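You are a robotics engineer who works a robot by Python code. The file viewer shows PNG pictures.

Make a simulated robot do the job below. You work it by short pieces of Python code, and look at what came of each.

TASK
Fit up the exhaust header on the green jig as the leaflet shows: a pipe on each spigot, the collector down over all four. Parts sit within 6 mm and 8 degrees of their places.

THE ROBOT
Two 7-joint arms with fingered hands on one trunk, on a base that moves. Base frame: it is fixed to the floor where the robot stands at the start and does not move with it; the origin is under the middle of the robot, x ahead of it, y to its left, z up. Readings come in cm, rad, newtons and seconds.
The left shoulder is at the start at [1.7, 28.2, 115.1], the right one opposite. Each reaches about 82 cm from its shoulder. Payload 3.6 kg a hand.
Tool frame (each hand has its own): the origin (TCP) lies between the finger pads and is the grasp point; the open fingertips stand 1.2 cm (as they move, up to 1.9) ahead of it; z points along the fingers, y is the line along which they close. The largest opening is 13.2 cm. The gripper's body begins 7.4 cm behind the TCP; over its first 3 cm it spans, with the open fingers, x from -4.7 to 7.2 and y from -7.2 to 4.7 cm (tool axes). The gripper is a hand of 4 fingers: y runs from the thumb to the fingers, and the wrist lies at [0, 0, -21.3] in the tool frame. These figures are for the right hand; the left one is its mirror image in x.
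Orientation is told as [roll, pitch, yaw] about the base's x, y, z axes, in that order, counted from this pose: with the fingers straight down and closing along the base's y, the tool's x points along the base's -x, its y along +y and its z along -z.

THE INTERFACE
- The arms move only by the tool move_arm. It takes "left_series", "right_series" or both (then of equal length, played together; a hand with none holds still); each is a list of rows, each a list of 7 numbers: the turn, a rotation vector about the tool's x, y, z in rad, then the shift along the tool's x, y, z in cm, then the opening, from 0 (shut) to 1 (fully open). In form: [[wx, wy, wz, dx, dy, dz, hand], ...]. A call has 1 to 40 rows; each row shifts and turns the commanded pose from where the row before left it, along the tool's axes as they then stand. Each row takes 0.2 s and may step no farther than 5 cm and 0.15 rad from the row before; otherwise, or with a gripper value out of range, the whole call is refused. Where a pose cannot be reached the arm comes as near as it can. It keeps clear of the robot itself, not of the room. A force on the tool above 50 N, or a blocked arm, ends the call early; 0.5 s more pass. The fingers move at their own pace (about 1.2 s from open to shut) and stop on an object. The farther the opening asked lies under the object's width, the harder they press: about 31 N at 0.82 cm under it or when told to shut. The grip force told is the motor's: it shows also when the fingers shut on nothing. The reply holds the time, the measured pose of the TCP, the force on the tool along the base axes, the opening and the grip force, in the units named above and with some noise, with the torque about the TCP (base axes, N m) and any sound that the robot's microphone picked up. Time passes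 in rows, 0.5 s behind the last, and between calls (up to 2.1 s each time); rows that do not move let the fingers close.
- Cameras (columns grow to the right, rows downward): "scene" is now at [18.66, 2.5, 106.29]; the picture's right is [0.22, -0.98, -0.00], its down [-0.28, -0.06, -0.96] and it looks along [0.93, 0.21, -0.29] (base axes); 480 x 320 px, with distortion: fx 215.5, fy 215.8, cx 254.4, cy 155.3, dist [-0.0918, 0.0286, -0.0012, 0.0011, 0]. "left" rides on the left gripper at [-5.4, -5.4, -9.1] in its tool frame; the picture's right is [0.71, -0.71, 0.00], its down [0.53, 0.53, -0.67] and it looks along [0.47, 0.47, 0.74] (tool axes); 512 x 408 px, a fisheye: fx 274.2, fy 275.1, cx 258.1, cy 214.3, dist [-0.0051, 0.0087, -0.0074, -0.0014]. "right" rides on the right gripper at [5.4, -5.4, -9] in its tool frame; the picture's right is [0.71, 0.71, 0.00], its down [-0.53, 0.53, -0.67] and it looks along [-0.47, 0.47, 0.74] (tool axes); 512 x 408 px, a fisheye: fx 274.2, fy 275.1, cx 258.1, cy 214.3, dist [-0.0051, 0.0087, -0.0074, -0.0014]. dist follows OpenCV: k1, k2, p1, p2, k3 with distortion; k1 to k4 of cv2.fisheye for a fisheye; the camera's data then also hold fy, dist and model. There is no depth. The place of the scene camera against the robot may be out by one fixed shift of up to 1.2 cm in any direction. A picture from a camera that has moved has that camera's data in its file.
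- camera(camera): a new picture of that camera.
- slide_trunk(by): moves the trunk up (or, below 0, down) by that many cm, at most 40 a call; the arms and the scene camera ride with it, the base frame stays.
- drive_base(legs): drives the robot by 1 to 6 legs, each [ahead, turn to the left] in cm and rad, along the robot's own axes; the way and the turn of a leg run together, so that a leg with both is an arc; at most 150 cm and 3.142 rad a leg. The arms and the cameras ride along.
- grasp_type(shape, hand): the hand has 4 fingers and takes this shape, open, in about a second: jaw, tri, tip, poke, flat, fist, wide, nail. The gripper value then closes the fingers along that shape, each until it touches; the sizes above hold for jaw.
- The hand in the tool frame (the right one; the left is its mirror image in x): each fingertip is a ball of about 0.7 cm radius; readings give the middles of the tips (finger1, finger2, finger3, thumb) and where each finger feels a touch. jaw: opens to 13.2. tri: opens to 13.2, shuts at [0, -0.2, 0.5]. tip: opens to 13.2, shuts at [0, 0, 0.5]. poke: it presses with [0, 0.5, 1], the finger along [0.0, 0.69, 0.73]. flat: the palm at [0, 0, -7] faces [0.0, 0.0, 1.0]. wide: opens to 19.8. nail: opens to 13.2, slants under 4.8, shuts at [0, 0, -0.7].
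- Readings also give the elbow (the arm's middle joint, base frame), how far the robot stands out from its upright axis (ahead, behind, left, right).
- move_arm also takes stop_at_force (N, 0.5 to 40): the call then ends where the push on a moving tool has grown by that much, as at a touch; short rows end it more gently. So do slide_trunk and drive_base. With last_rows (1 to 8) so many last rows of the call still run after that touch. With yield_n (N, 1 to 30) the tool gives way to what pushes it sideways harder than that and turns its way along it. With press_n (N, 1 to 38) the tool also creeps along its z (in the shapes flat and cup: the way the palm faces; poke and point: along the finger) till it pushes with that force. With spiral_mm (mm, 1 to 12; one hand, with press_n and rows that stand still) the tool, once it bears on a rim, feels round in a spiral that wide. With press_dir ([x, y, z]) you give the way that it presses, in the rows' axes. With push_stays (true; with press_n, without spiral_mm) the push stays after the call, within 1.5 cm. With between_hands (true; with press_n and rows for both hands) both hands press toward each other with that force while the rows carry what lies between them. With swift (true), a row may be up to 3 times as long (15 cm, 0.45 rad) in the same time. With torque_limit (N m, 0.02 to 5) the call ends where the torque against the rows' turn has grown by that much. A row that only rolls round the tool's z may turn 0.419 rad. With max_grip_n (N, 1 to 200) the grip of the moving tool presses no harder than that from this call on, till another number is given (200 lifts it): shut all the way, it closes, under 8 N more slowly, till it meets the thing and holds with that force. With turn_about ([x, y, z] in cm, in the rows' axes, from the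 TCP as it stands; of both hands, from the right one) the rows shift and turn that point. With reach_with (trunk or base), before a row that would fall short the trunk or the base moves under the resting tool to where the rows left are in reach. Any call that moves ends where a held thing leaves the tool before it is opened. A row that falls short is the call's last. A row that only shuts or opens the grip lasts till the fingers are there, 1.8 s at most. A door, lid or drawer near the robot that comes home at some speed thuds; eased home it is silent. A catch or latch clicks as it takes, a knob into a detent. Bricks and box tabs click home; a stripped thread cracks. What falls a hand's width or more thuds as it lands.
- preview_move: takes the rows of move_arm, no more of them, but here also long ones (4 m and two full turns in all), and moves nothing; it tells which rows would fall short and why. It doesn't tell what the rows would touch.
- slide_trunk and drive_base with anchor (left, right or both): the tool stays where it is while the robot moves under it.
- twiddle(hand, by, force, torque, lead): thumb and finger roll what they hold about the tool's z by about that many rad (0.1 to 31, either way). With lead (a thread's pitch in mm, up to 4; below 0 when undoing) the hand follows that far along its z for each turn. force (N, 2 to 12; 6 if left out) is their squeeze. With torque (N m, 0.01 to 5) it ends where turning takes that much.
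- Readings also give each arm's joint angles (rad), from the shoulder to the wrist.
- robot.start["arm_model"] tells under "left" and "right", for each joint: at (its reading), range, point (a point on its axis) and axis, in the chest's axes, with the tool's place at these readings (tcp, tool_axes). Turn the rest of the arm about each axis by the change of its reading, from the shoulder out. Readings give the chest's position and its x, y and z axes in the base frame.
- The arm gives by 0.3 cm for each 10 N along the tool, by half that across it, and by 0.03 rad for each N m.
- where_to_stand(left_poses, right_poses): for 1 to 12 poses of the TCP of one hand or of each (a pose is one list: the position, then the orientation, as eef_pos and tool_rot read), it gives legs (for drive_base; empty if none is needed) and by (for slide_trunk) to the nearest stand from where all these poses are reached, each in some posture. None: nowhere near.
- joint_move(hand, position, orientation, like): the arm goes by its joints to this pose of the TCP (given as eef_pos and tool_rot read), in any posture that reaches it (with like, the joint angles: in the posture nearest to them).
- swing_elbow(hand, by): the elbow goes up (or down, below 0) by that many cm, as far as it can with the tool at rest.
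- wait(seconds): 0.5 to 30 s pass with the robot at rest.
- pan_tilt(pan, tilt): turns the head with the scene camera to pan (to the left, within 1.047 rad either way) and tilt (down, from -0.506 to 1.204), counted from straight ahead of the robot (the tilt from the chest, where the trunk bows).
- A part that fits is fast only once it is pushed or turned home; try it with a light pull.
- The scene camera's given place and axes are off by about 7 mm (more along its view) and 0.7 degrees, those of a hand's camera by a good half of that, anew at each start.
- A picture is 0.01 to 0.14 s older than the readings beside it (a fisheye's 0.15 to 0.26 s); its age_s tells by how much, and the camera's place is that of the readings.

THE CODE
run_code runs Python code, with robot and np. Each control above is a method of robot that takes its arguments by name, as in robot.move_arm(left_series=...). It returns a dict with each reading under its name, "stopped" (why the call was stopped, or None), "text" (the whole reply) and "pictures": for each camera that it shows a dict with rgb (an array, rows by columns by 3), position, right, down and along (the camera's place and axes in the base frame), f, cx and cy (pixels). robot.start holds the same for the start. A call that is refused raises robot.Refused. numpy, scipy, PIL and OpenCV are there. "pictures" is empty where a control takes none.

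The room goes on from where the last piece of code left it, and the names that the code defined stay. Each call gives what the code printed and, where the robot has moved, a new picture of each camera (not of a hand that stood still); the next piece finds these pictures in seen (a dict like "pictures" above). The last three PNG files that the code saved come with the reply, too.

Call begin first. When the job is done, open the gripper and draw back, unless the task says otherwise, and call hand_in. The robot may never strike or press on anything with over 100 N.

Request:
begin()

```text
The code runs in /workdir/runs/start0.
time: 0.0
left_eef_pos: [29.35, 30.34, 118.59]
left_tool_rot: [0.0, 0.0, 0.001]
left_force: [-0.4, 0.3, 0.2]
left_moment: [-0.03, -0.01, 0.0]
left_grip_width: 13.17
left_grasp_force: 0.0
left_shape: jaw
left_fingertips: [[-7.35, -0.04, 0.48], [0.02, 7.38, 0.44], [7.27, -0.01, 0.57], [-0.04, -7.24, 0.49]]
left_joint angles: [-0.459, 2.262, 1.107, 2.011, -0.78, 1.676, -0.679]
left_elbow: [9.83, 51.36, 134.48]
right_eef_pos: [29.04, 1.62, 112.87]
right_tool_rot: [0.0, -0.001, 0.0]
right_force: [0.0, 0.7, -0.2]
right_moment: [0.01, 0.0, 0.01]
right_grip_width: 13.2
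right_grasp_force: 0.1
right_shape: jaw
right_fingertips: [[7.19, 0.03, 0.51], [0.02, 7.23, 0.53], [-7.23, 0.0, 0.53], [-0.07, -7.3, 0.49]]
right_joint angles: [1.716, 0.302, -0.796, 1.812, -1.333, 1.998, -2.782]
right_elbow: [35.55, -23.64, 121.85]
trunk travel left (down, up): [-42.5, 25.1]
robot x, y, heading: [-0.04, -0.1, -0.007]
stands out: [41.7, 25.7, 58.8, 34.5]
chest position: [0.7, 0.04, 114.81]
chest axes: [[0.9996, 0.0002, -0.0293], [-0.0002, 1.0, -0.0001], [0.0293, 0.0001, 0.9996]]
head pan, tilt: [0.223, 0.291]
at 0 s; pictures: scene, right, left
```

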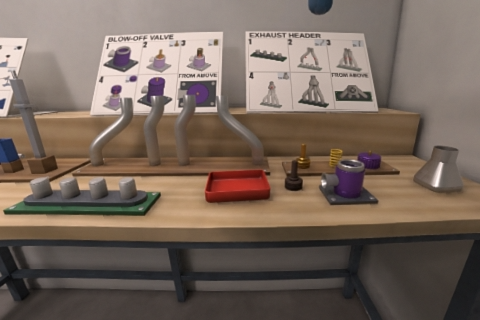

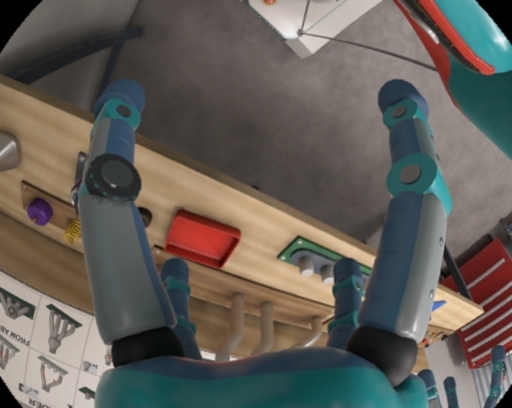

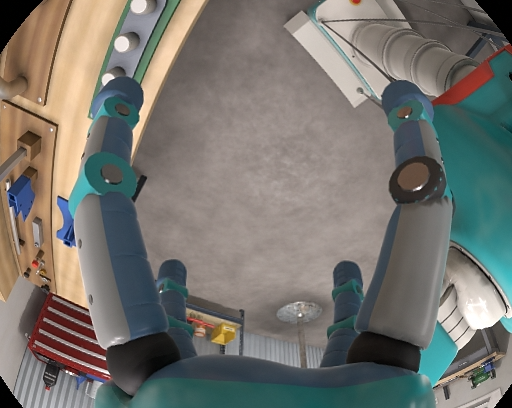

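```python
import cv2, json
from PIL import Image
S=robot.start
print(S.keys())
for k,v in S['pictures'].items():
    print(k,{a:(b if a!='rgb' else b.shape) for a,b in v.items()})
print(S['arm_model'])
def save(img,name,box=None,scale=3):
    if box is not None:
        x0,y0,x1,y1=box; img=img[y0:y1,x0:x1]
    im=cv2.resize(img,None,fx=scale,fy=scale,interpolation=cv2.INTER_CUBIC)
    Image.fromarray(im).save(name)
save(S['pictures']['scene']['rgb'],'a.png',scale=3)
save(S['pictures']['scene']['rgb'],'b.png',(235,20,390,120),scale=8)
```

```text
dict_keys(['stopped', 'text', 'time', 'left_eef_pos', 'left_tool_rot', 'left_force', 'left_moment', 'left_grip_width', 'left_grasp_force', 'left_shape', 'left_fingertips', 'left_joint angles', 'left_elbow', 'right_eef_pos', 'right_tool_rot', 'right_force', 'right_moment', 'right_grip_width', 'right_grasp_force', 'right_shape', 'right_fingertips', 'right_joint angles', 'right_elbow', 'trunk travel left (down, up)', 'robot x, y, heading', 'stands out', 'chest position', 'chest axes', 'head pan, tilt', 'pictures', 'arm_model'])
scene {'position': array([ 18.66,   2.5 , 106.29]), 'right': array([ 2.214e-01, -9.752e-01, -1.000e-04]), 'down': array([-0.2805, -0.0636, -0.9577]), 'along': array([ 0.934 ,  0.2121, -0.2877]), 'f': 215.5, 'cx': 254.4, 'cy': 155.3, 'fy': 215.8, 'dist': array([-0.0918,  0.0286, -0.0012,  0.0011,  0.    ]), 'model': 'radial', 'age_s': 0.022, 'rgb': (320, 480, 3)}
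right {'position': array([ 23.61,  -3.82, 122.07]), 'right': array([-0.7078,  0.7064,  0.0027]), 'down': array([0.5267, 0.5253, 0.6683]), 'along': array([ 0.4706,  0.4744, -0.744 ]), 'f': 274.2, 'cx': 258.1, 'cy': 214.3, 'fy': 275.1, 'dist': array([-0.0051,  0.0087, -0.0074, -0.0014]), 'model': 'fisheye', 'age_s': 0.154, 'rgb': (408, 512, 3)}
left {'position': array([ 34.73,  24.97, 127.7 ]), 'right': array([-0.7067, -0.7075,  0.0008]), 'down': array([-0.5267,  0.5268,  0.6671]), 'along': array([-0.4725,  0.471 , -0.745 ]), 'f': 274.2, 'cx': 258.1, 'cy': 214.3, 'fy': 275.1, 'dist': array([-0.0051,  0.0087, -0.0074, -0.0014]), 'model': 'fisheye', 'age_s': 0.217, 'rgb': (408, 512, 3)}
{'left': {'at': [-0.45832, 2.2616, 1.10706, 2.0101, -0.78051, 1.67621, -0.67928], 'range': [[-1.15192, 2.96706], [-0.40143, 2.56563], [-2.56563, 2.56563], [0.03491, 2.51327], [-2.86234, 2.86234], [-2.00713, 2.00713], [-3.00197, 3.00197]], 'point': [[1.91, 21.45, 0.15], [1.02, 28.19, 0.35], [2.6, 35.52, 5.96], [8.5, 51.19, 20.28], [15.64, 45.53, 23.53], [27.82, 30.39, 25.97], [27.99, 30.39, 20.47]], 'axis': [[0.0002, -0.9553, -0.2956], [0.8971, 0.1308, -0.422], [-0.1681, -0.7823, -0.5997], [0.6197, 0.3893, -0.6815], [-0.6224, 0.7728, -0.1245], [0.7768, 0.6293, 0.0232], [-0.0302, 0.0005, 0.9995]], 'slides': [False, False, False, False, False, False, False], 'tcp': [28.47, 30.38, 4.69], 'tool_axes': [[-0.9995, -0.0014, -0.0302], [-0.0014, 1.0, -0.0005], [0.0302, -0.0005, -0.9995]]}, 'right': {'at': [1.71514, 0.30212, -0.795, 1.81113, -1.33273, 1.9984, -2.78188], 'range': [[-1.15192, 2.96706], [-0.40143, 2.56563], [-2.56563, 2.56563], [0.03491, 2.51327], [-2.86234, 2.86234], [-2.00713, 2.00713], [-3.00197, 3.00197]], 'point': [[1.91, -21.46, 0.15], [3.9, -27.59, 2.35], [13.16, -27.21, 3.64], [34.49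, -23.74, 7.99], [34.16, -15.16, 12.43], [27.65, 1.52, 20.37], [27.81, 1.52, 14.87]], 'axis': [[-0.0002, -0.9554, 0.2955], [0.1445, -0.2924, -0.9453], [0.9895, 0.0404, 0.1387], [-0.1048, -0.4603, 0.8815], [-0.3322, 0.8517, 0.4053], [-0.9356, -0.3519, -0.0274], [0.0292, 0.0001, -0.9996]], 'slides': [False, False, False, False, False, False, False], 'tcp': [28.27, 1.52, -0.91], 'tool_axes': [[-0.9996, 0.0002, -0.0292], [0.0002, 1.0, 0.0001], [0.0292, 0.0001, -0.9996]]}}
at 0 s; pictures: a.png, b.png
```

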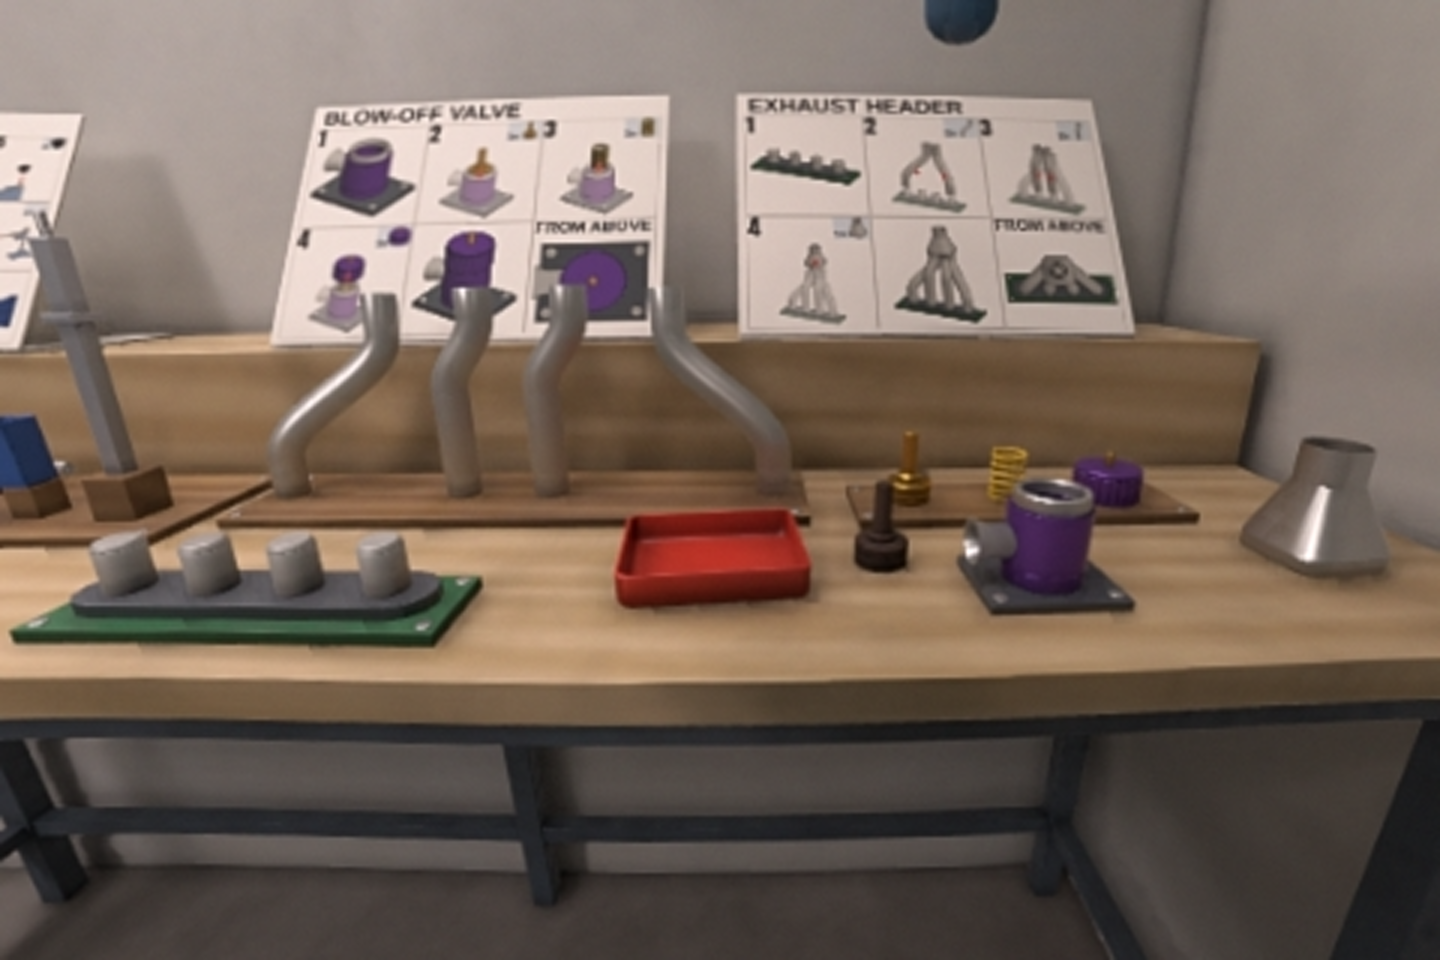

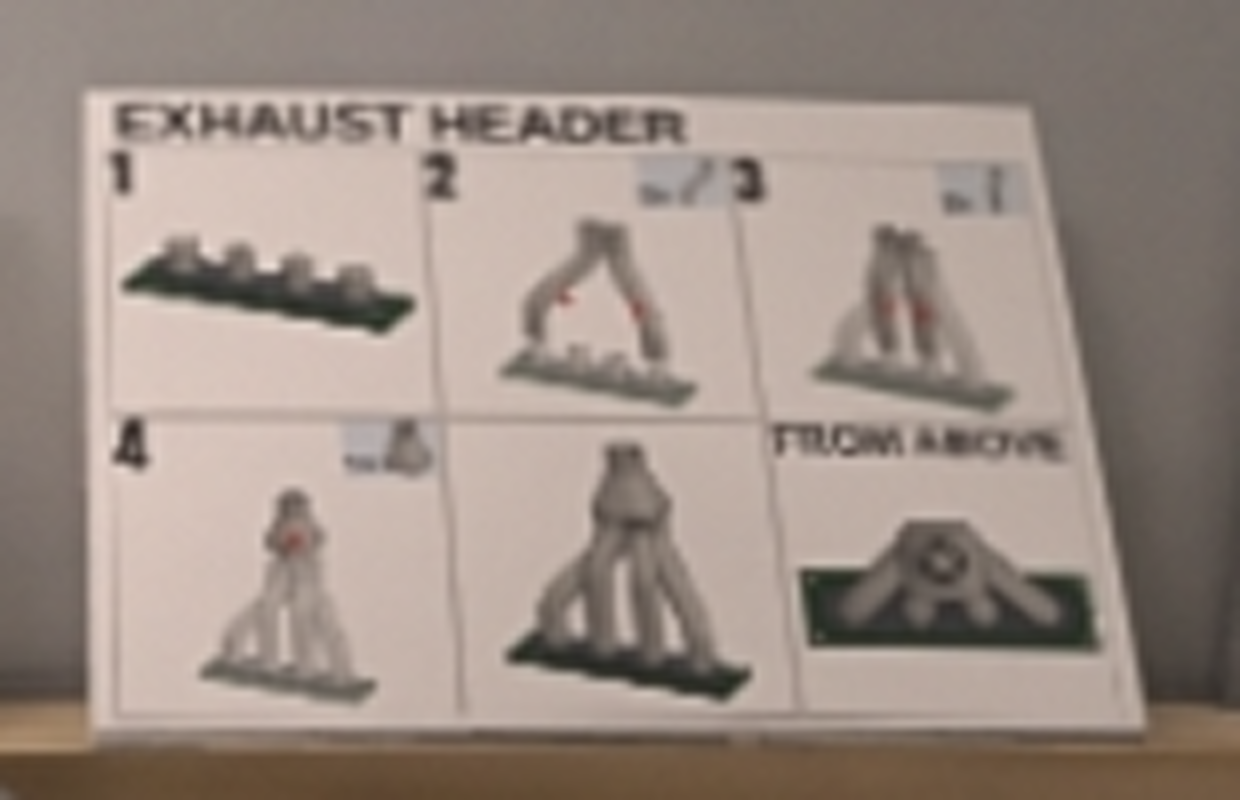

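```python
from scipy.spatial.transform import Rotation as Rot
from scipy.optimize import least_squares
np.set_printoptions(precision=3,suppress=True,linewidth=150)
def Kof(p): return np.array([[p['f'],0,p['cx']],[0,p['fy'],p['cy']],[0,0,1.]])
def Rof(p):
    M=np.stack([p['right'],p['down'],p['along']],1)
    u,s,vt=np.linalg.svd(M); return u@vt
def ray(p,uv):
    uv=np.array(uv,float).reshape(-1,1,2)
    if p['model']=='fisheye':
        out=[]
        k=p['dist']
        for u,v in uv[:,0]:
            x=(u-p['cx'])/p['f']; y=(v-p['cy'])/p['fy']; td=np.hypot(x,y); t=td
            for i in range(20):
                f=t*(1+k[0]*t**2+k[1]*t**4+k[2]*t**6+k[3]*t**8)-td
                df=1+3*k[0]*t**2+5*k[1]*t**4+7*k[2]*t**6+9*k[3]*t**8
                t-=f/df
            out.append([np.sin(t)*x/max(td,1e-9),np.sin(t)*y/max(td,1e-9),np.cos(t)])
        d=np.array(out)
    else:
        n=cv2.undistortPointsIter(uv,Kof(p),np.array(p['dist']),None,None,(3,50,1e-9))[:,0]
        d=np.c_[n,np.ones(len(n))]; d/=np.linalg.norm(d,axis=1)[:,None]
    d=d@Rof(p).T
    return d[0] if len(d)==1 else d
def proj(p,P):
    P=np.array(P,float).reshape(-1,3); c=(P-p['position'])@Rof(p)
    k=p['dist']
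    if p['model']=='fisheye':
        r=np.hypot(c[:,0],c[:,1]); t=np.arctan2(r,c[:,2])
        td=t*(1+k[0]*t**2+k[1]*t**4+k[2]*t**6+k[3]*t**8)
        x=td*c[:,0]/np.maximum(r,1e-9); y=td*c[:,1]/np.maximum(r,1e-9)
    else:
        a=c[:,0]/c[:,2]; b=c[:,1]/c[:,2]; r2=a*a+b*b
        g=1+k[0]*r2+k[1]*r2**2+k[4]*r2**3
        x=a*g+2*k[2]*a*b+k[3]*(r2+2*a*a); y=b*g+k[2]*(r2+2*b*b)+2*k[3]*a*b
    o=np.c_[x*p['f']+p['cx'],y*p['fy']+p['cy']]
    return o[0] if len(o)==1 else o
def onz(p,uv,z):
    d=np.atleast_2d(ray(p,uv)); o=p['position']+d*((z-p['position'][2])/d[:,2])[:,None]
    return o[0] if len(o)==1 else o
def tri(obs):
    A=np.zeros((3,3)); b=np.zeros(3)
    for p,uv in obs:
        d=ray(p,uv); M=np.eye(3)-np.outer(d,d); A+=M; b+=M@p['position']
    X=np.linalg.solve(A,b)
    return X,[np.round(proj(p,X)-uv,1) for p,uv in obs]
P0=S['pictures']
save(P0['right']['rgb'],'a.png',(0,100,512,408),scale=3)
save(P0['left']['rgb'],'b.png',(0,0,256,300),scale=4)
print(tri([(P0['scene'],(143.5,214)),(P0['right'],(298,236))]))
print(tri([(P0['scene'],(160,192.5)),(P0['right'],(277,257))]))
```

```text
(array([44.519, 27.682, 86.781]), [array([-1. , -0.3]), array([-0.7, -0.4])])
(array([50.749, 28.672, 87.661]), [array([-0.6, -0.2]), array([-0.5, -0.3])])
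at 0 s; pictures: a.png, b.png
```

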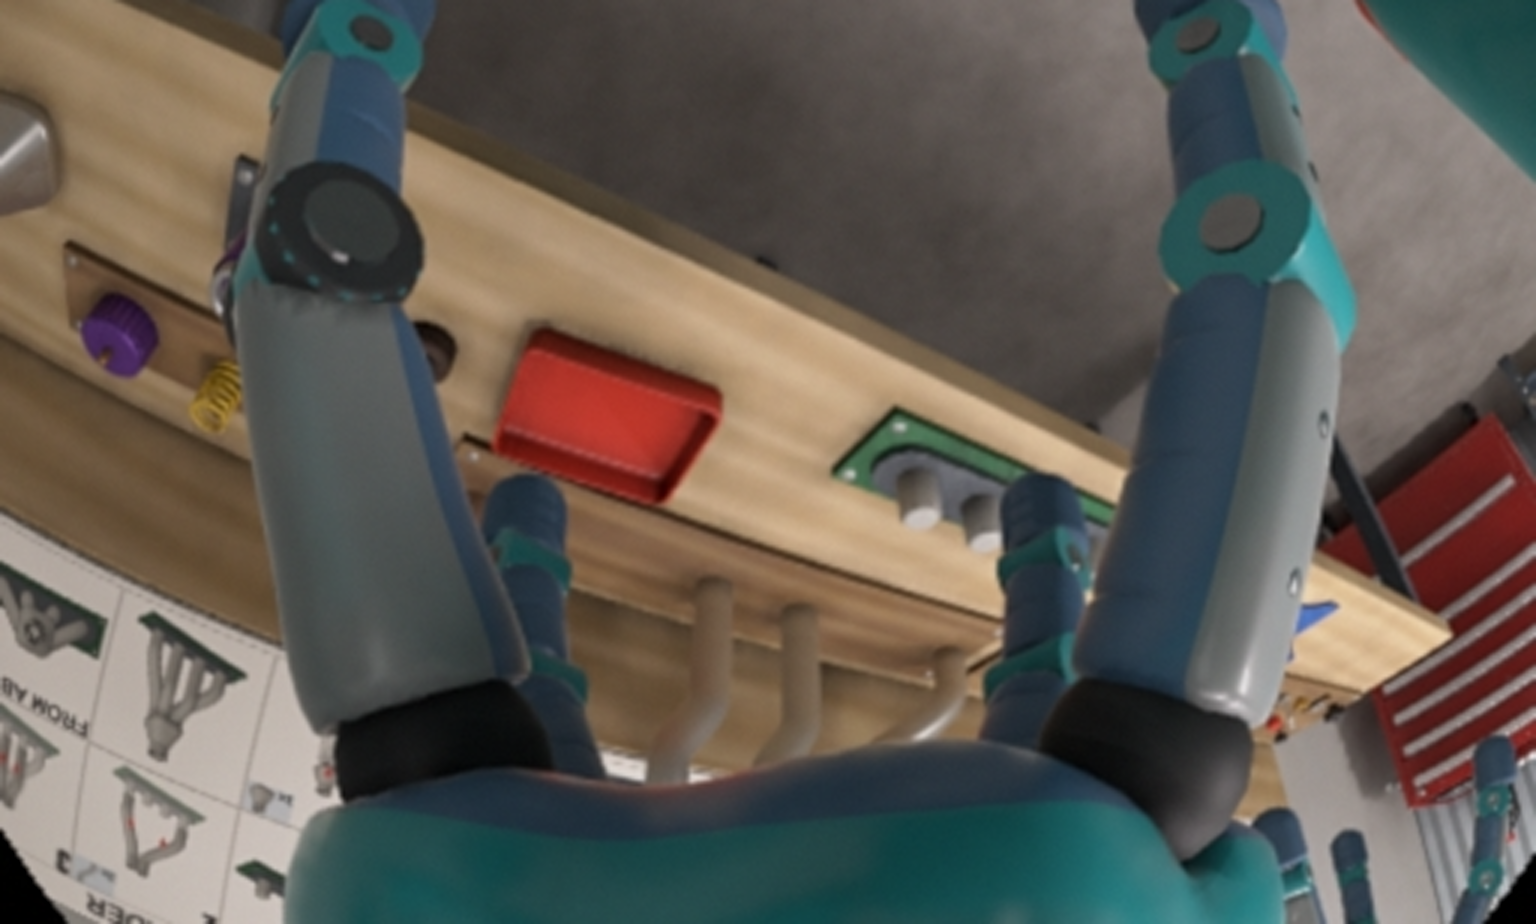

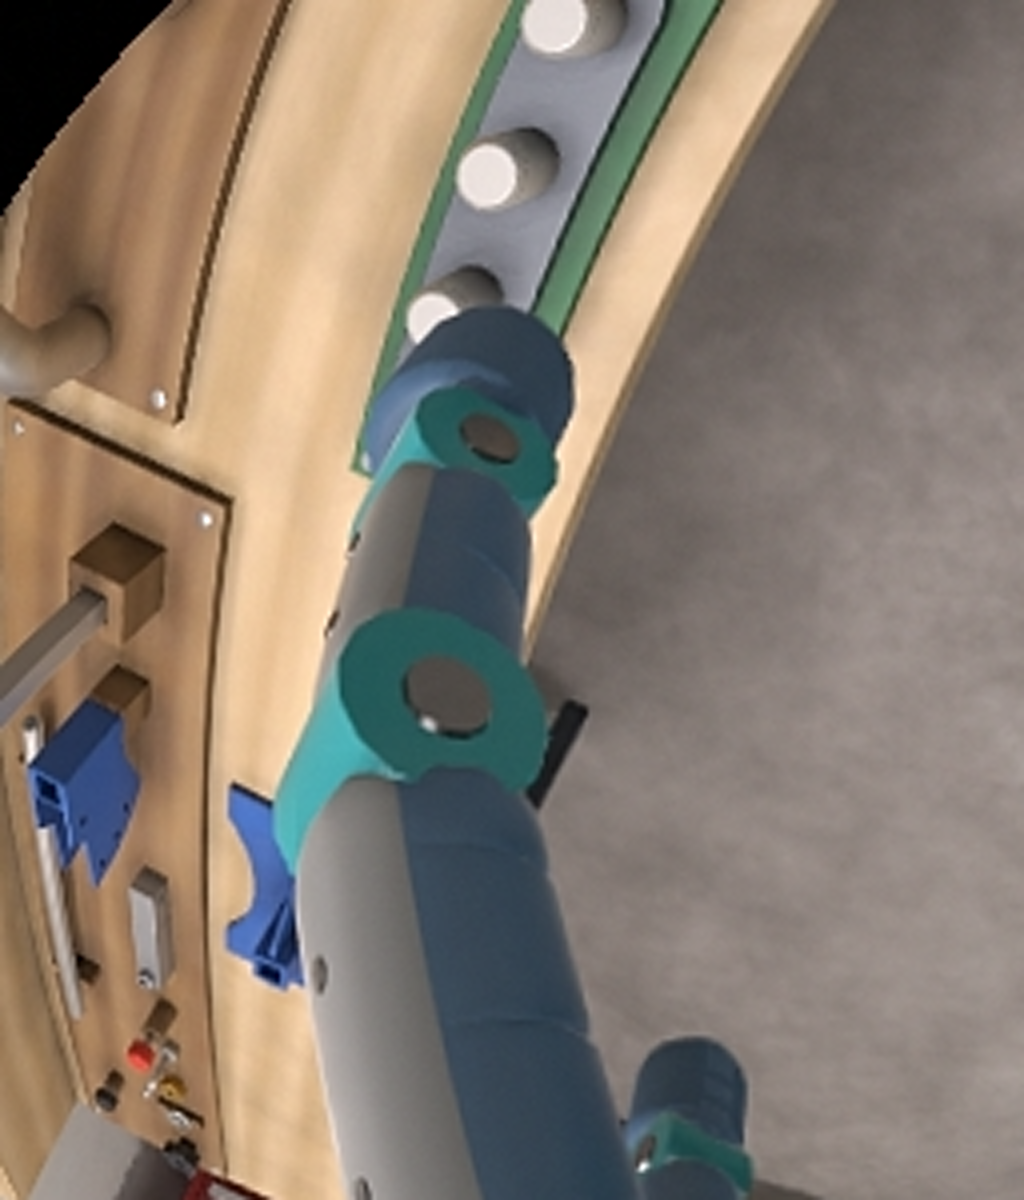

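```python
p=P0['scene']; zt=86.5
pts={'edgeL':(0,226.5),'edgeM':(240,227),'edgeR':(479,218),'jigFL':(4.5,214),'jigFR':(143.5,215),'jigBR':(160,195),'p1':(97,164),'p2':(154,164),'p3':(183,164),'p4':(258,164),'coll':(440,184),'shelfbase':(300,155),'shelfbaseR':(413,155),'tray':(238,199),'bov':(348,195)}
for k,v in pts.items(): print(k,onz(p,v,zt))
for k,(a,b) in {'leafTL':((246,32),None)}.items(): pass
print(ray(p,(246,32)),ray(p,(247,111)),ray(p,(378,110)))
```

```text
edgeL [35.87  47.532 86.5  ]
edgeM [45.429 10.834 86.5  ]
edgeR [ 55.424 -27.734  86.5  ]
jigFL [38.456 51.652 86.5  ]
jigFR [44.593 27.606 86.5  ]
jigBR [51.729 29.436 86.5  ]
p1 [63.941 60.081 86.5  ]
p2 [68.056 43.227 86.5  ]
p3 [70.03  34.975 86.5  ]
p4 [74.846 14.219 86.5  ]
coll [ 69.849 -29.516  86.5  ]
shelfbase [86.471  2.853 86.5  ]
shelfbaseR [ 94.786 -34.506  86.5  ]
tray [53.921 13.726 86.5  ]
bov [60.104 -7.296 86.5  ]
[0.939 0.249 0.236] [ 0.963  0.253 -0.088] [ 0.953 -0.297 -0.068]
at 0 s; pictures: none, as the robot has not moved
```

```python
R0=np.diag([-1.,1,-1])
def rpy2R(r): return Rot.from_euler('xyz',r).as_matrix()@R0
def R2rpy(R): return Rot.from_matrix(R@R0.T).as_euler('xyz')
last=dict(S)
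def upd(r):
    global last
    for k,v in r.items():
        if k!='pictures': last[k]=v
    if r.get('stopped'): print('STOPPED:',r['stopped'])
    return r
def pose(h): return np.array(last[h+'_eef_pos'],float),rpy2R(last[h+'_tool_rot'])
grip={'left':1.0,'right':1.0}
def rows_to(p0,Ra,p1,Rb,g,step=3.0,astep=0.1,n=None):
    rv=Rot.from_matrix(Ra.T@Rb).as_rotvec(); d=np.array(p1,float)-p0
    if n is None: n=max(1,int(np.ceil(max(np.linalg.norm(d)/step,np.linalg.norm(rv)/astep))))
    rows=[];R=Ra.copy()
    for i in range(n):
        rows.append([float(x) for x in list(rv/n)+list(R.T@d/n)+[g]]); R=R@Rot.from_rotvec(rv/n).as_matrix()
    return rows
def st(h):
    print(h,'pos',last[h+'_eef_pos'],'rot',last[h+'_tool_rot'],'F',last[h+'_force'],'M',last[h+'_moment'],'w',last[h+'_grip_width'],'gf',last[h+'_grasp_force'],'t',last['time'])
def goto(h,p=None,R=None,g=None,step=3.0,astep=0.1,quiet=False,**kw):
    p0,Ra=pose(h)
    if p is None: p=p0
    if R is None: R=Ra
    if g is not None: grip[h]=g
    rows=rows_to(p0,Ra,p,R,grip[h],step,astep)
    for i in range(0,len(rows),40):
        r=upd(robot.move_arm(**{h+'_series':rows[i:i+40]},**kw))
        if r.get('stopped'): break
    p1,R1=pose(h)
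    if not quiet:
        st(h); print('  err',p1-p,np.round(np.linalg.norm(Rot.from_matrix(R1.T@R).as_rotvec()),4))
    return r
def prev(h,wps):
    p0,Ra=pose(h); rows=[]
    for p,R in wps:
        rows+=rows_to(p0,Ra,p,R,grip[h],step=10,astep=0.3); p0,Ra=np.array(p,float),R
    r=robot.preview_move(**{h+'_series':rows}); print(r['text']); return r
r=upd(robot.slide_trunk(by=15)); print(r['text'])
r=upd(robot.drive_base(legs=[[0,0.26]])); print(r['text'])
```

```text
STOPPED: the arm was blocked (right upper arm on something outside, right, 1.28 m up); the commanded pose is now the measured one
time: 1.5
left_eef_pos: [29.22, 30.29, 124.4]
left_tool_rot: [0.0, 0.0, 0.001]
left_force: [-0.8, -0.6, 0.1]
left_moment: [0.02, 0.02, 0.0]
left_grip_width: 13.17
left_grasp_force: 0.1
left_shape: jaw
left_fingertips: [[-7.35, -0.04, 0.48], [0.02, 7.38, 0.44], [7.27, -0.01, 0.57], [-0.04, -7.24, 0.49]]
left_joint angles: [-0.216, 2.346, 0.801, 1.988, -0.693, 1.606, -0.785]
left_elbow: [7.88, 49.5, 143.06]
right_eef_pos: [28.99, 1.4, 118.65]
right_tool_rot: [0.001, 0.009, 0.002]
right_force: [0.2, 1.1, 0.9]
right_moment: [-0.01, 0.01, -0.01]
right_grip_width: 13.2
right_grasp_force: 0.0
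right_shape: jaw
right_fingertips: [[7.19, 0.03, 0.51], [0.02, 7.23, 0.53], [-7.23, 0.0, 0.53], [-0.07, -7.3, 0.49]]
right_joint angles: [1.719, 0.311, -0.799, 1.789, -1.314, 1.991, -2.801]
right_elbow: [34.96, -24.05, 127.51]
the right upper arm leant on something, up to 92 N
trunk travel left (down, up): [-47.8, 19.8]
robot x, y, heading: [-0.04, -0.1, -0.007]
stands out: [41.3, 25.7, 57.1, 34.4]
chest position: [0.26, 0.05, 120.02]
chest axes: [[0.9999, 0.0001, -0.0143], [-0.0001, 1.0, 0.0], [0.0143, 0.0001, 0.9999]]
head pan, tilt: [0.223, 0.291]
hardest press of base, trunk or arm so far: 64 N
stops so far: 1
stopped: the arm was blocked (right upper arm on something outside, right, 1.28 m up); the commanded pose is now the measured one
STOPPED: stopped in leg 1: the robot was blocked (right upper arm on something outside, right, 1.28 m up); the commanded pose is now the measured one
time: 3.4
left_eef_pos: [28.41, 31.12, 124.53]
left_tool_rot: [0.001, -0.002, 0.021]
left_force: [-0.6, 0.0, 0.6]
left_moment: [-0.02, 0.02, -0.04]
left_grip_width: 13.17
left_grasp_force: 0.0
left_shape: jaw
left_fingertips: [[-7.35, -0.04, 0.48], [0.02, 7.38, 0.44], [7.27, -0.01, 0.57], [-0.04, -7.24, 0.49]]
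left_joint angles: [-0.218, 2.346, 0.803, 1.99, -0.695, 1.606, -0.784]
left_elbow: [6.82, 49.13, 142.71]
right_eef_pos: [28.7, 2.09, 118.85]
right_tool_rot: [-0.003, 0.005, 0.019]
right_force: [0.3, -0.3, 0.0]
right_moment: [0.01, -0.05, 0.02]
right_grip_width: 13.2
right_grasp_force: 0.0
right_shape: jaw
right_fingertips: [[7.19, 0.03, 0.51], [0.02, 7.23, 0.53], [-7.23, 0.0, 0.53], [-0.07, -7.3, 0.49]]
right_joint angles: [1.717, 0.311, -0.801, 1.789, -1.316, 1.991, -2.803]
right_elbow: [35.41, -23.16, 127.52]
the right upper arm leant on something, up to 38 N
trunk travel left (down, up): [-47.8, 19.8]
robot x, y, heading: [-0.29, 0.15, 0.021]
stands out: [41.0, 26.1, 57.1, 34.4]
chest position: [-0.02, -0.08, 120.04]
chest axes: [[0.9997, 0.0196, -0.012], [-0.0196, 0.9998, -0.0001], [0.012, 0.0003, 0.9999]]
head pan, tilt: [0.223, 0.291]
hardest press of base, trunk or arm so far: 64 N
stops so far: 2
stopped in leg 1: the robot was blocked (right upper arm on something outside, right, 1.28 m up); the commanded pose is now the measured one
at 3 s; hardest press of base, trunk or arm so far: 64 N; pictures: scene, right, left
```

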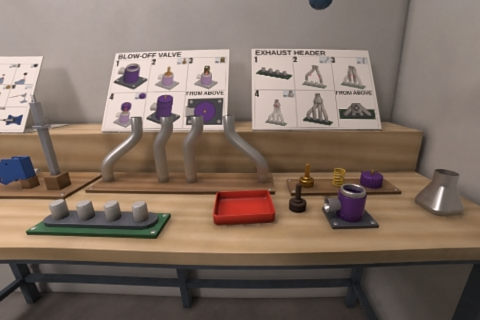

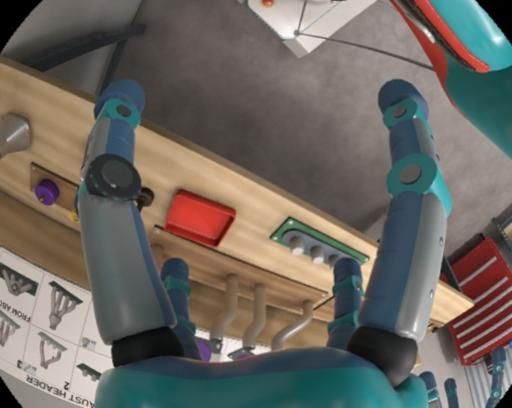

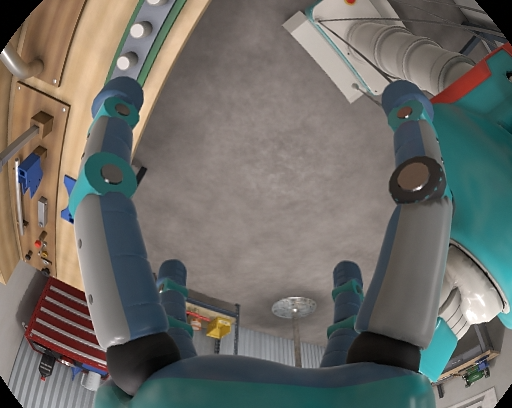

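```python
class Halt(Exception): pass
def upd(r,ok=False):
    global last
    for k,v in r.items():
        if k!='pictures': last[k]=v
    if 'leant' in r['text'] or 'hardest' in r['text']:
        for l in r['text'].split('\n'):
            if 'leant' in l: print('!!',l)
    if r.get('stopped'):
        print('STOPPED:',r['stopped'])
        if not ok: raise Halt(r['stopped'])
    return r
r=upd(robot.slide_trunk(by=-5)); print(r['text'])
ims=[]
for pan,tilt in [(-0.7,-0.45),(0.0,-0.45),(0.8,-0.45),(-0.8,0.2)]:
    upd(robot.pan_tilt(pan=pan,tilt=tilt)); r=upd(robot.camera(camera='scene')); ims.append(r['pictures']['scene'])
look1=ims
save(np.vstack([np.hstack([ims[1]['rgb'],ims[0]['rgb']]),np.hstack([ims[2]['rgb'],ims[3]['rgb']])]),'a.png',scale=1.7)
```

```text
!! the right upper arm leant on something, up to 25 N
time: 4.6
left_eef_pos: [28.72, 30.83, 119.55]
left_tool_rot: [0.001, 0.0, 0.021]
left_force: [0.0, -0.6, -0.6]
left_moment: [0.01, 0.03, 0.0]
left_grip_width: 13.17
left_grasp_force: 0.0
left_shape: jaw
left_fingertips: [[-7.35, -0.04, 0.48], [0.02, 7.38, 0.44], [7.27, -0.01, 0.57], [-0.04, -7.24, 0.49]]
left_joint angles: [-0.047, 2.407, 0.602, 2.014, -0.634, 1.541, -0.852]
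left_elbow: [5.52, 47.75, 139.43]
right_eef_pos: [28.87, 2.06, 113.67]
right_tool_rot: [-0.001, 0.005, 0.019]
right_force: [-0.5, -0.2, -0.1]
right_moment: [0.0, -0.01, 0.01]
right_grip_width: 13.2
right_grasp_force: 0.1
right_shape: jaw
right_fingertips: [[7.19, 0.03, 0.51], [0.02, 7.23, 0.53], [-7.23, 0.0, 0.53], [-0.07, -7.3, 0.49]]
right_joint angles: [1.73, 0.316, -0.806, 1.803, -1.312, 1.983, -2.791]
right_elbow: [35.49, -23.21, 122.49]
the right upper arm leant on something, up to 25 N
trunk travel left (down, up): [-42.8, 24.8]
robot x, y, heading: [-0.29, 0.15, 0.021]
stands out: [41.6, 26.1, 55.8, 34.4]
chest position: [0.45, 0.02, 115.29]
chest axes: [[0.9994, 0.0196, -0.0273], [-0.0196, 0.9998, 0.0], [0.0273, 0.0005, 0.9996]]
head pan, tilt: [0.223, 0.291]
hardest press of base, trunk or arm so far: 64 N
stops so far: 2
at 11 s; hardest press of base, trunk or arm so far: 64 N; pictures: scene, right, left, a.png
```

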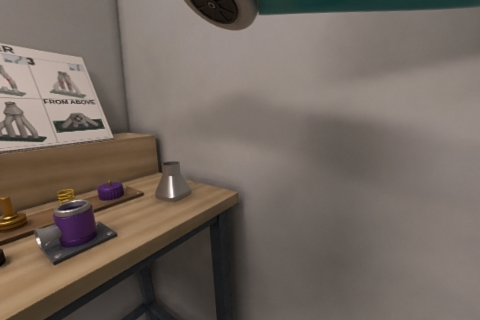

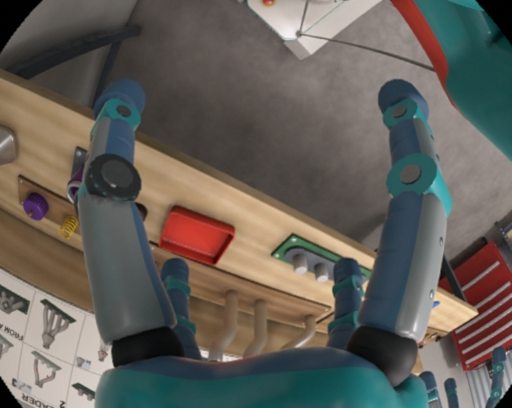

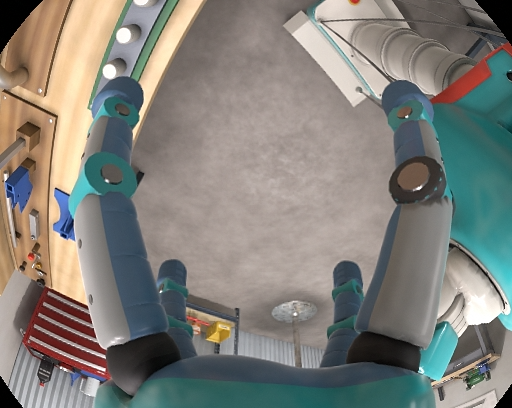

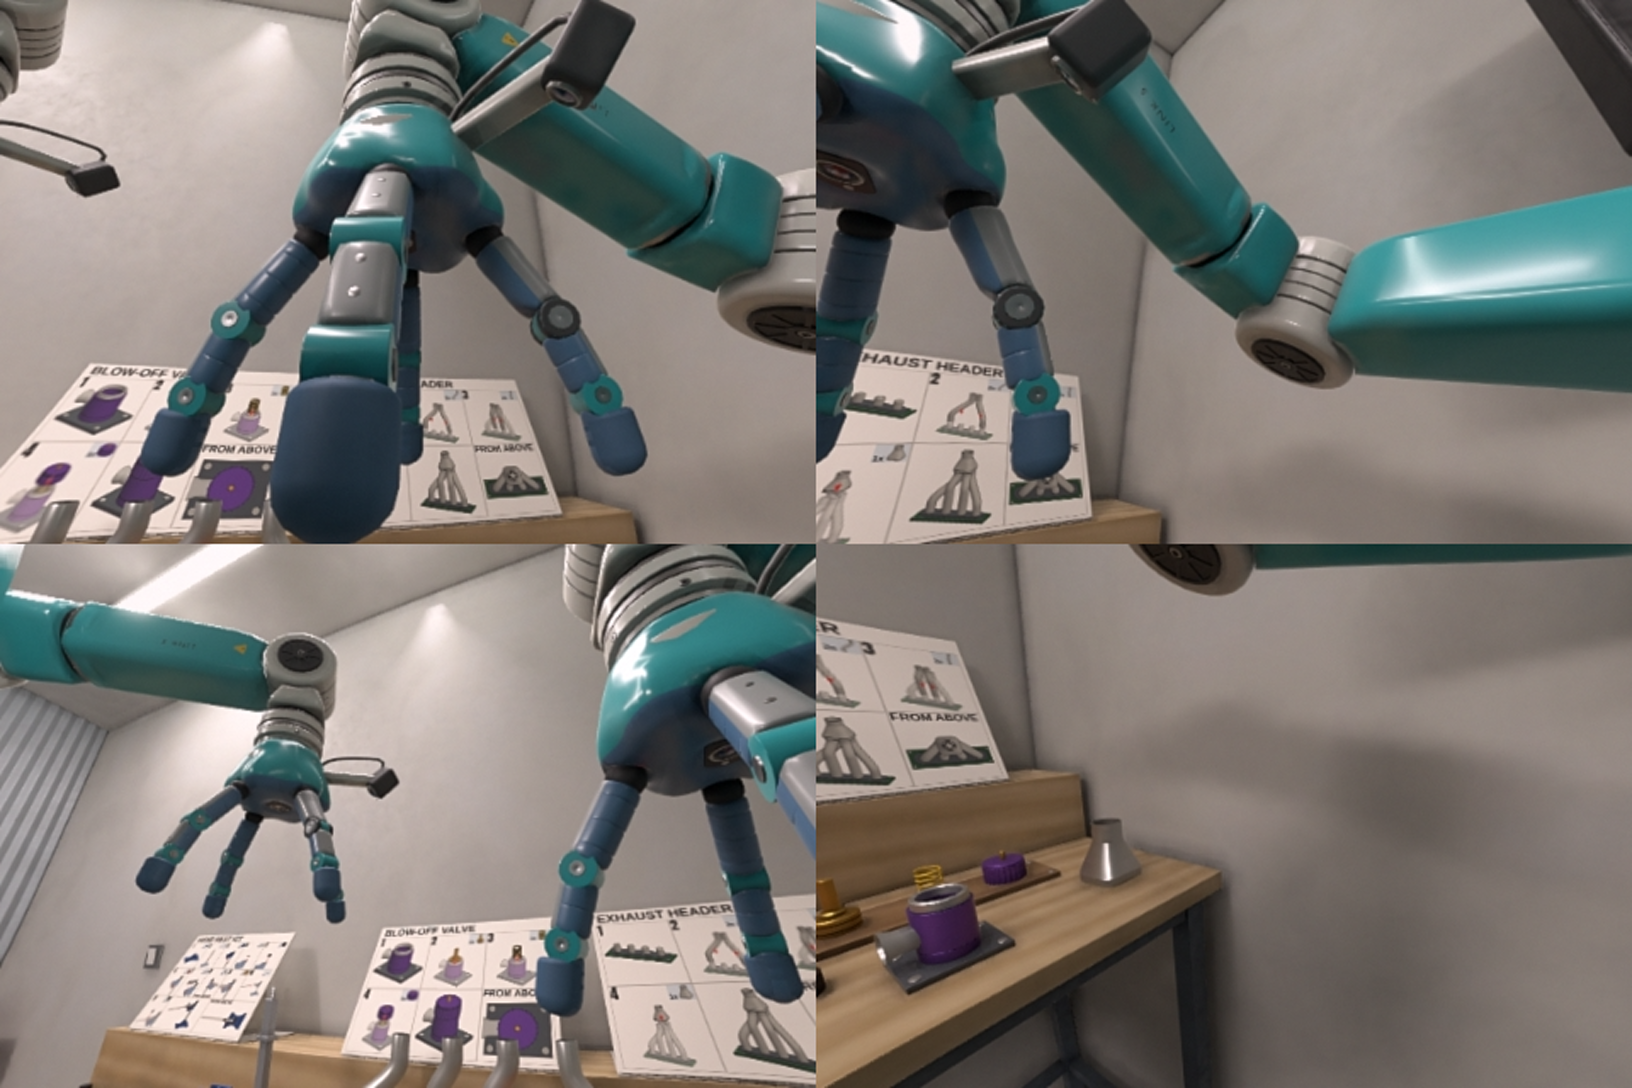

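```python
ims=[]
for pan,tilt in [(-1.047,-0.5),(-1.047,0.5),(1.047,0.3),(0.25,1.1)]:
    upd(robot.pan_tilt(pan=pan,tilt=tilt)); r=upd(robot.camera(camera='scene')); ims.append(r['pictures']['scene'])
look2=ims
save(np.vstack([np.hstack([ims[0]['rgb'],ims[1]['rgb']]),np.hstack([ims[2]['rgb'],ims[3]['rgb']])]),'a.png',scale=1.7)
print(r['text'])
```

```text
taken
at 18 s; hardest press of base, trunk or arm so far: 64 N; pictures: scene, a.png
```

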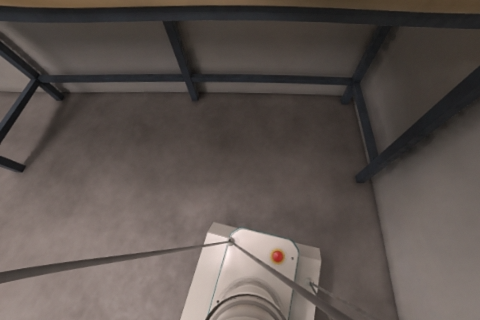

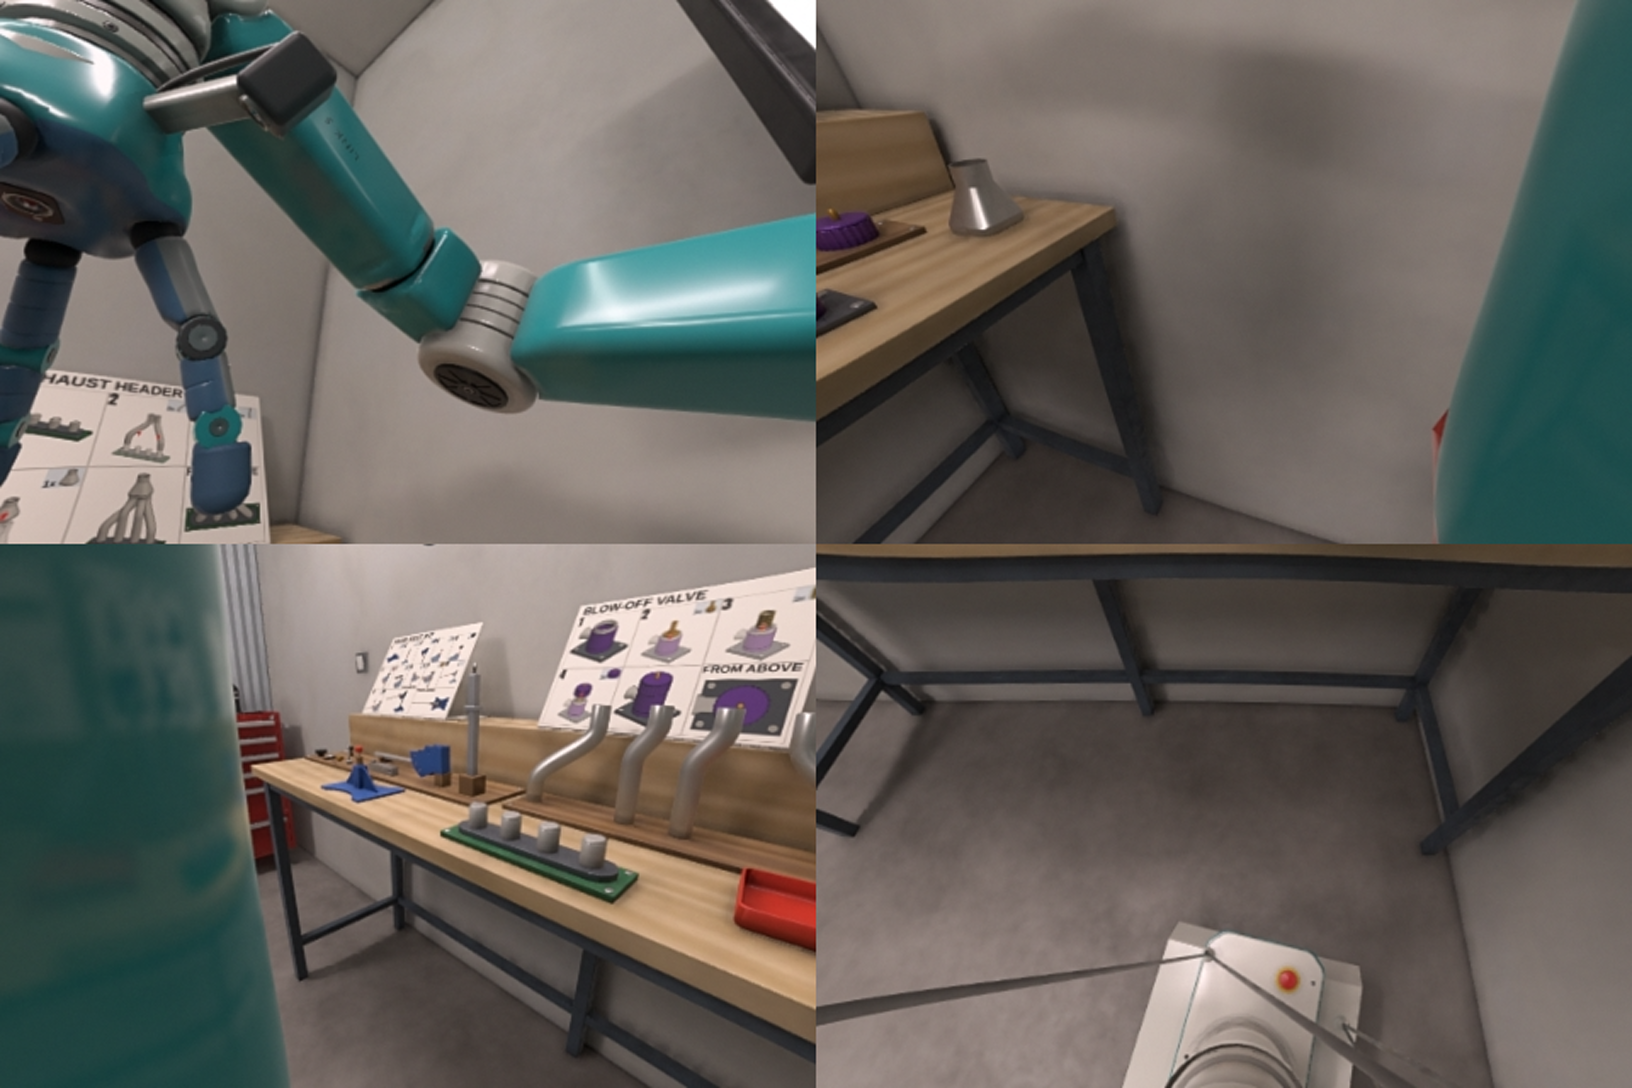

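```python
TH=0.254
U=np.array([np.cos(TH),np.sin(TH),0]); V=np.array([-np.sin(TH),np.cos(TH),0]); Z=np.array([0,0,1.])
B=np.stack([U,V,Z],1)
def b2w(q): return np.array(q,float)@B.T
def w2b(p): return np.array(p,float)@B
print('pole',w2b(onz(P0['left'],(299,312),0)))
p=look2[3]
print('wall floor',w2b(onz(p,[(371,180),(397,319),(60,92),(340,97)],0)))
print('base corners',w2b(onz(p,[(213,222),(321,248)],25)))
for p,uvs in [(look2[0],[(398,0),(474,107),(479,40),(455,0)]),(look1[0],[(418,0),(477,90)])]:
    for uv in uvs:
        d=ray(p,uv); print(uv,d,'at z128',w2b(p['position']+d*(128-p['position'][2])/d[2]),'at z135',w2b(p['position']+d*(135-p['position'][2])/d[2]))
print(w2b(last['right_elbow']))
save(look2[0]['rgb'],'a.png',(300,0,480,160),scale=5)
```

```text
pole [-118.806  204.99    -0.   ]
wall floor [[ 52.066 -59.224   0.   ]
 [ -5.882 -57.55    0.   ]
 [109.522 127.326   0.   ]
 [105.659 -52.564   0.   ]]
base corners [[ 26.98   12.421  25.   ]
 [ 19.143 -23.051  25.   ]]
(398, 0) [ 0.027 -0.605  0.796] at z128 [ 11.094 -17.766 128.   ] at z135 [  9.989 -22.97  135.   ]
(474, 107) [ 0.027 -0.888  0.459] at z128 [  7.562 -32.674 128.   ] at z135 [  4.557 -45.9   135.   ]
(479, 40) [-0.067 -0.789  0.611] at z128 [  7.541 -23.997 128.   ] at z135 [  4.524 -32.554 135.   ]
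(455, 0) [-0.075 -0.692  0.718] at z128 [  8.673 -19.891 128.   ] at z135 [  6.265 -26.239 135.   ]
(418, 0) [ 0.021 -0.659  0.752] at z128 [ 10.799 -19.814 128.   ] at z135 [  9.445 -25.804 135.   ]
(477, 90) [ 0.021 -0.879  0.476] at z128 [  7.738 -32.506 128.   ] at z135 [  4.788 -45.11  135.   ]
[ 28.519 -31.383 122.49 ]
at 18 s; hardest press of base, trunk or arm so far: 64 N; pictures: a.png
```

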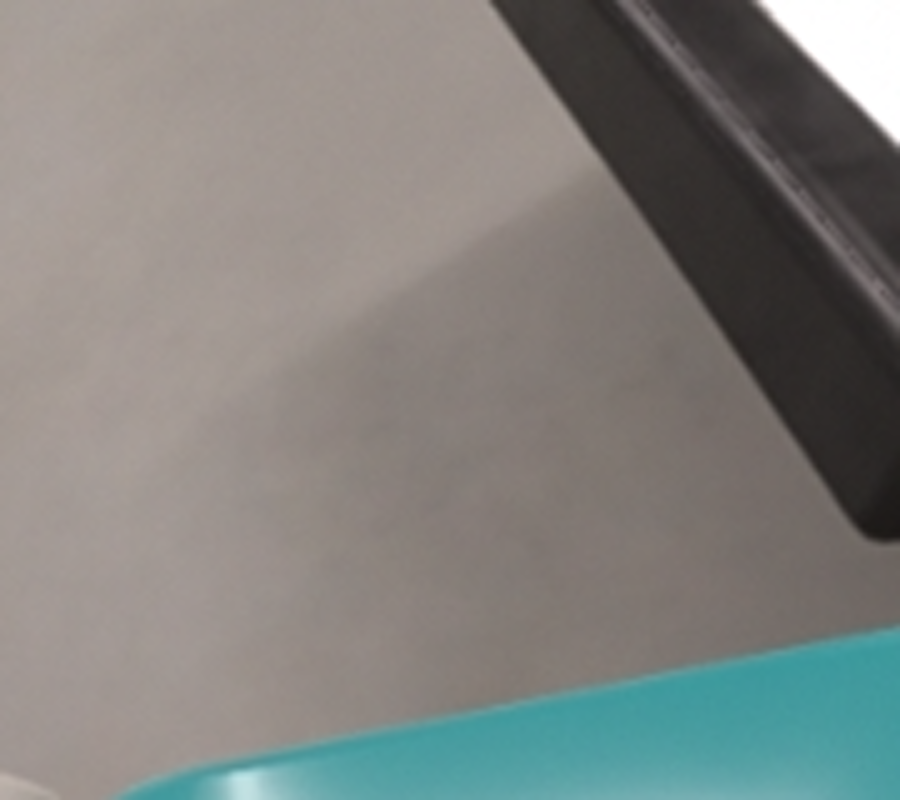

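```python
upd(robot.pan_tilt(pan=0,tilt=0.3))
r=upd(robot.drive_base(legs=[[0,1.25]])); print(last['robot x, y, heading'])
r=upd(robot.drive_base(legs=[[26,0]])); print(last['robot x, y, heading'])
upd(robot.pan_tilt(pan=-1.047,tilt=-0.3))
```

```text
[4.75, -1.39, 1.267]
[12.05, 23.8, 1.271]
at 27 s; hardest press of base, trunk or arm so far: 64 N; pictures: scene, right, left
```

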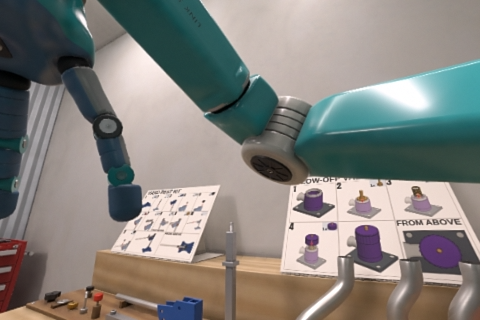

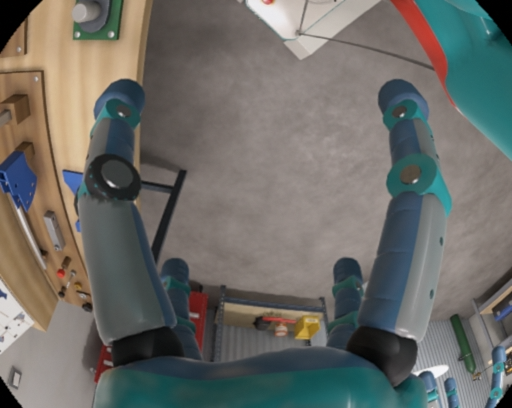

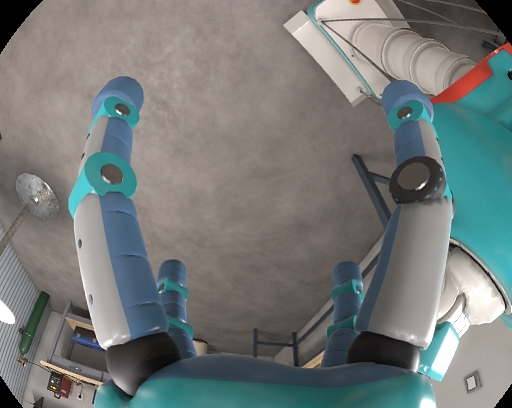

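```python
print(w2b(onz(seen['left'],(355,157),0)))
r=upd(robot.drive_base(legs=[[0,TH-last['robot x, y, heading'][2]]])); print(r['text'])
print(w2b(last['robot x, y, heading'][:2]+[0]))
upd(robot.pan_tilt(pan=-1.047,tilt=-0.4))
```

```text
[-43.301  -6.647   0.   ]
time: 30.8
left_eef_pos: [31.37, 64.81, 119.46]
left_tool_rot: [-0.001, -0.001, 0.27]
left_force: [0.6, -0.2, 0.3]
left_moment: [0.02, -0.02, 0.0]
left_grip_width: 13.17
left_grasp_force: 0.0
left_shape: jaw
left_fingertips: [[-7.35, -0.04, 0.48], [0.02, 7.38, 0.44], [7.27, -0.01, 0.57], [-0.04, -7.24, 0.49]]
left_joint angles: [-0.049, 2.405, 0.602, 2.016, -0.635, 1.539, -0.852]
left_elbow: [4.73, 75.66, 139.37]
right_eef_pos: [38.77, 37.02, 113.66]
right_tool_rot: [0.0, 0.006, 0.27]
right_force: [-0.1, 0.4, 0.1]
right_moment: [0.03, 0.0, -0.03]
right_grip_width: 13.2
right_grasp_force: 0.0
right_shape: jaw
right_fingertips: [[7.19, 0.03, 0.51], [0.02, 7.23, 0.53], [-7.23, 0.0, 0.53], [-0.07, -7.3, 0.49]]
right_joint angles: [1.73, 0.314, -0.806, 1.801, -1.314, 1.983, -2.791]
right_elbow: [51.68, 14.12, 122.9]
trunk travel left (down, up): [-43.0, 24.6]
robot x, y, heading: [11.11, 27.79, 0.268]
stands out: [41.6, 26.0, 55.8, 34.4]
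chest position: [11.87, 27.81, 115.19]
chest axes: [[0.9635, 0.2664, -0.0269], [-0.2665, 0.9638, 0.0], [0.026, 0.0072, 0.9996]]
head pan, tilt: [-0.599, -0.298]
hardest press of base, trunk or arm so far: 64 N
stops so far: 2
[17.737 24.107  0.   ]
at 32 s; hardest press of base, trunk or arm so far: 64 N; pictures: scene, right, left
```

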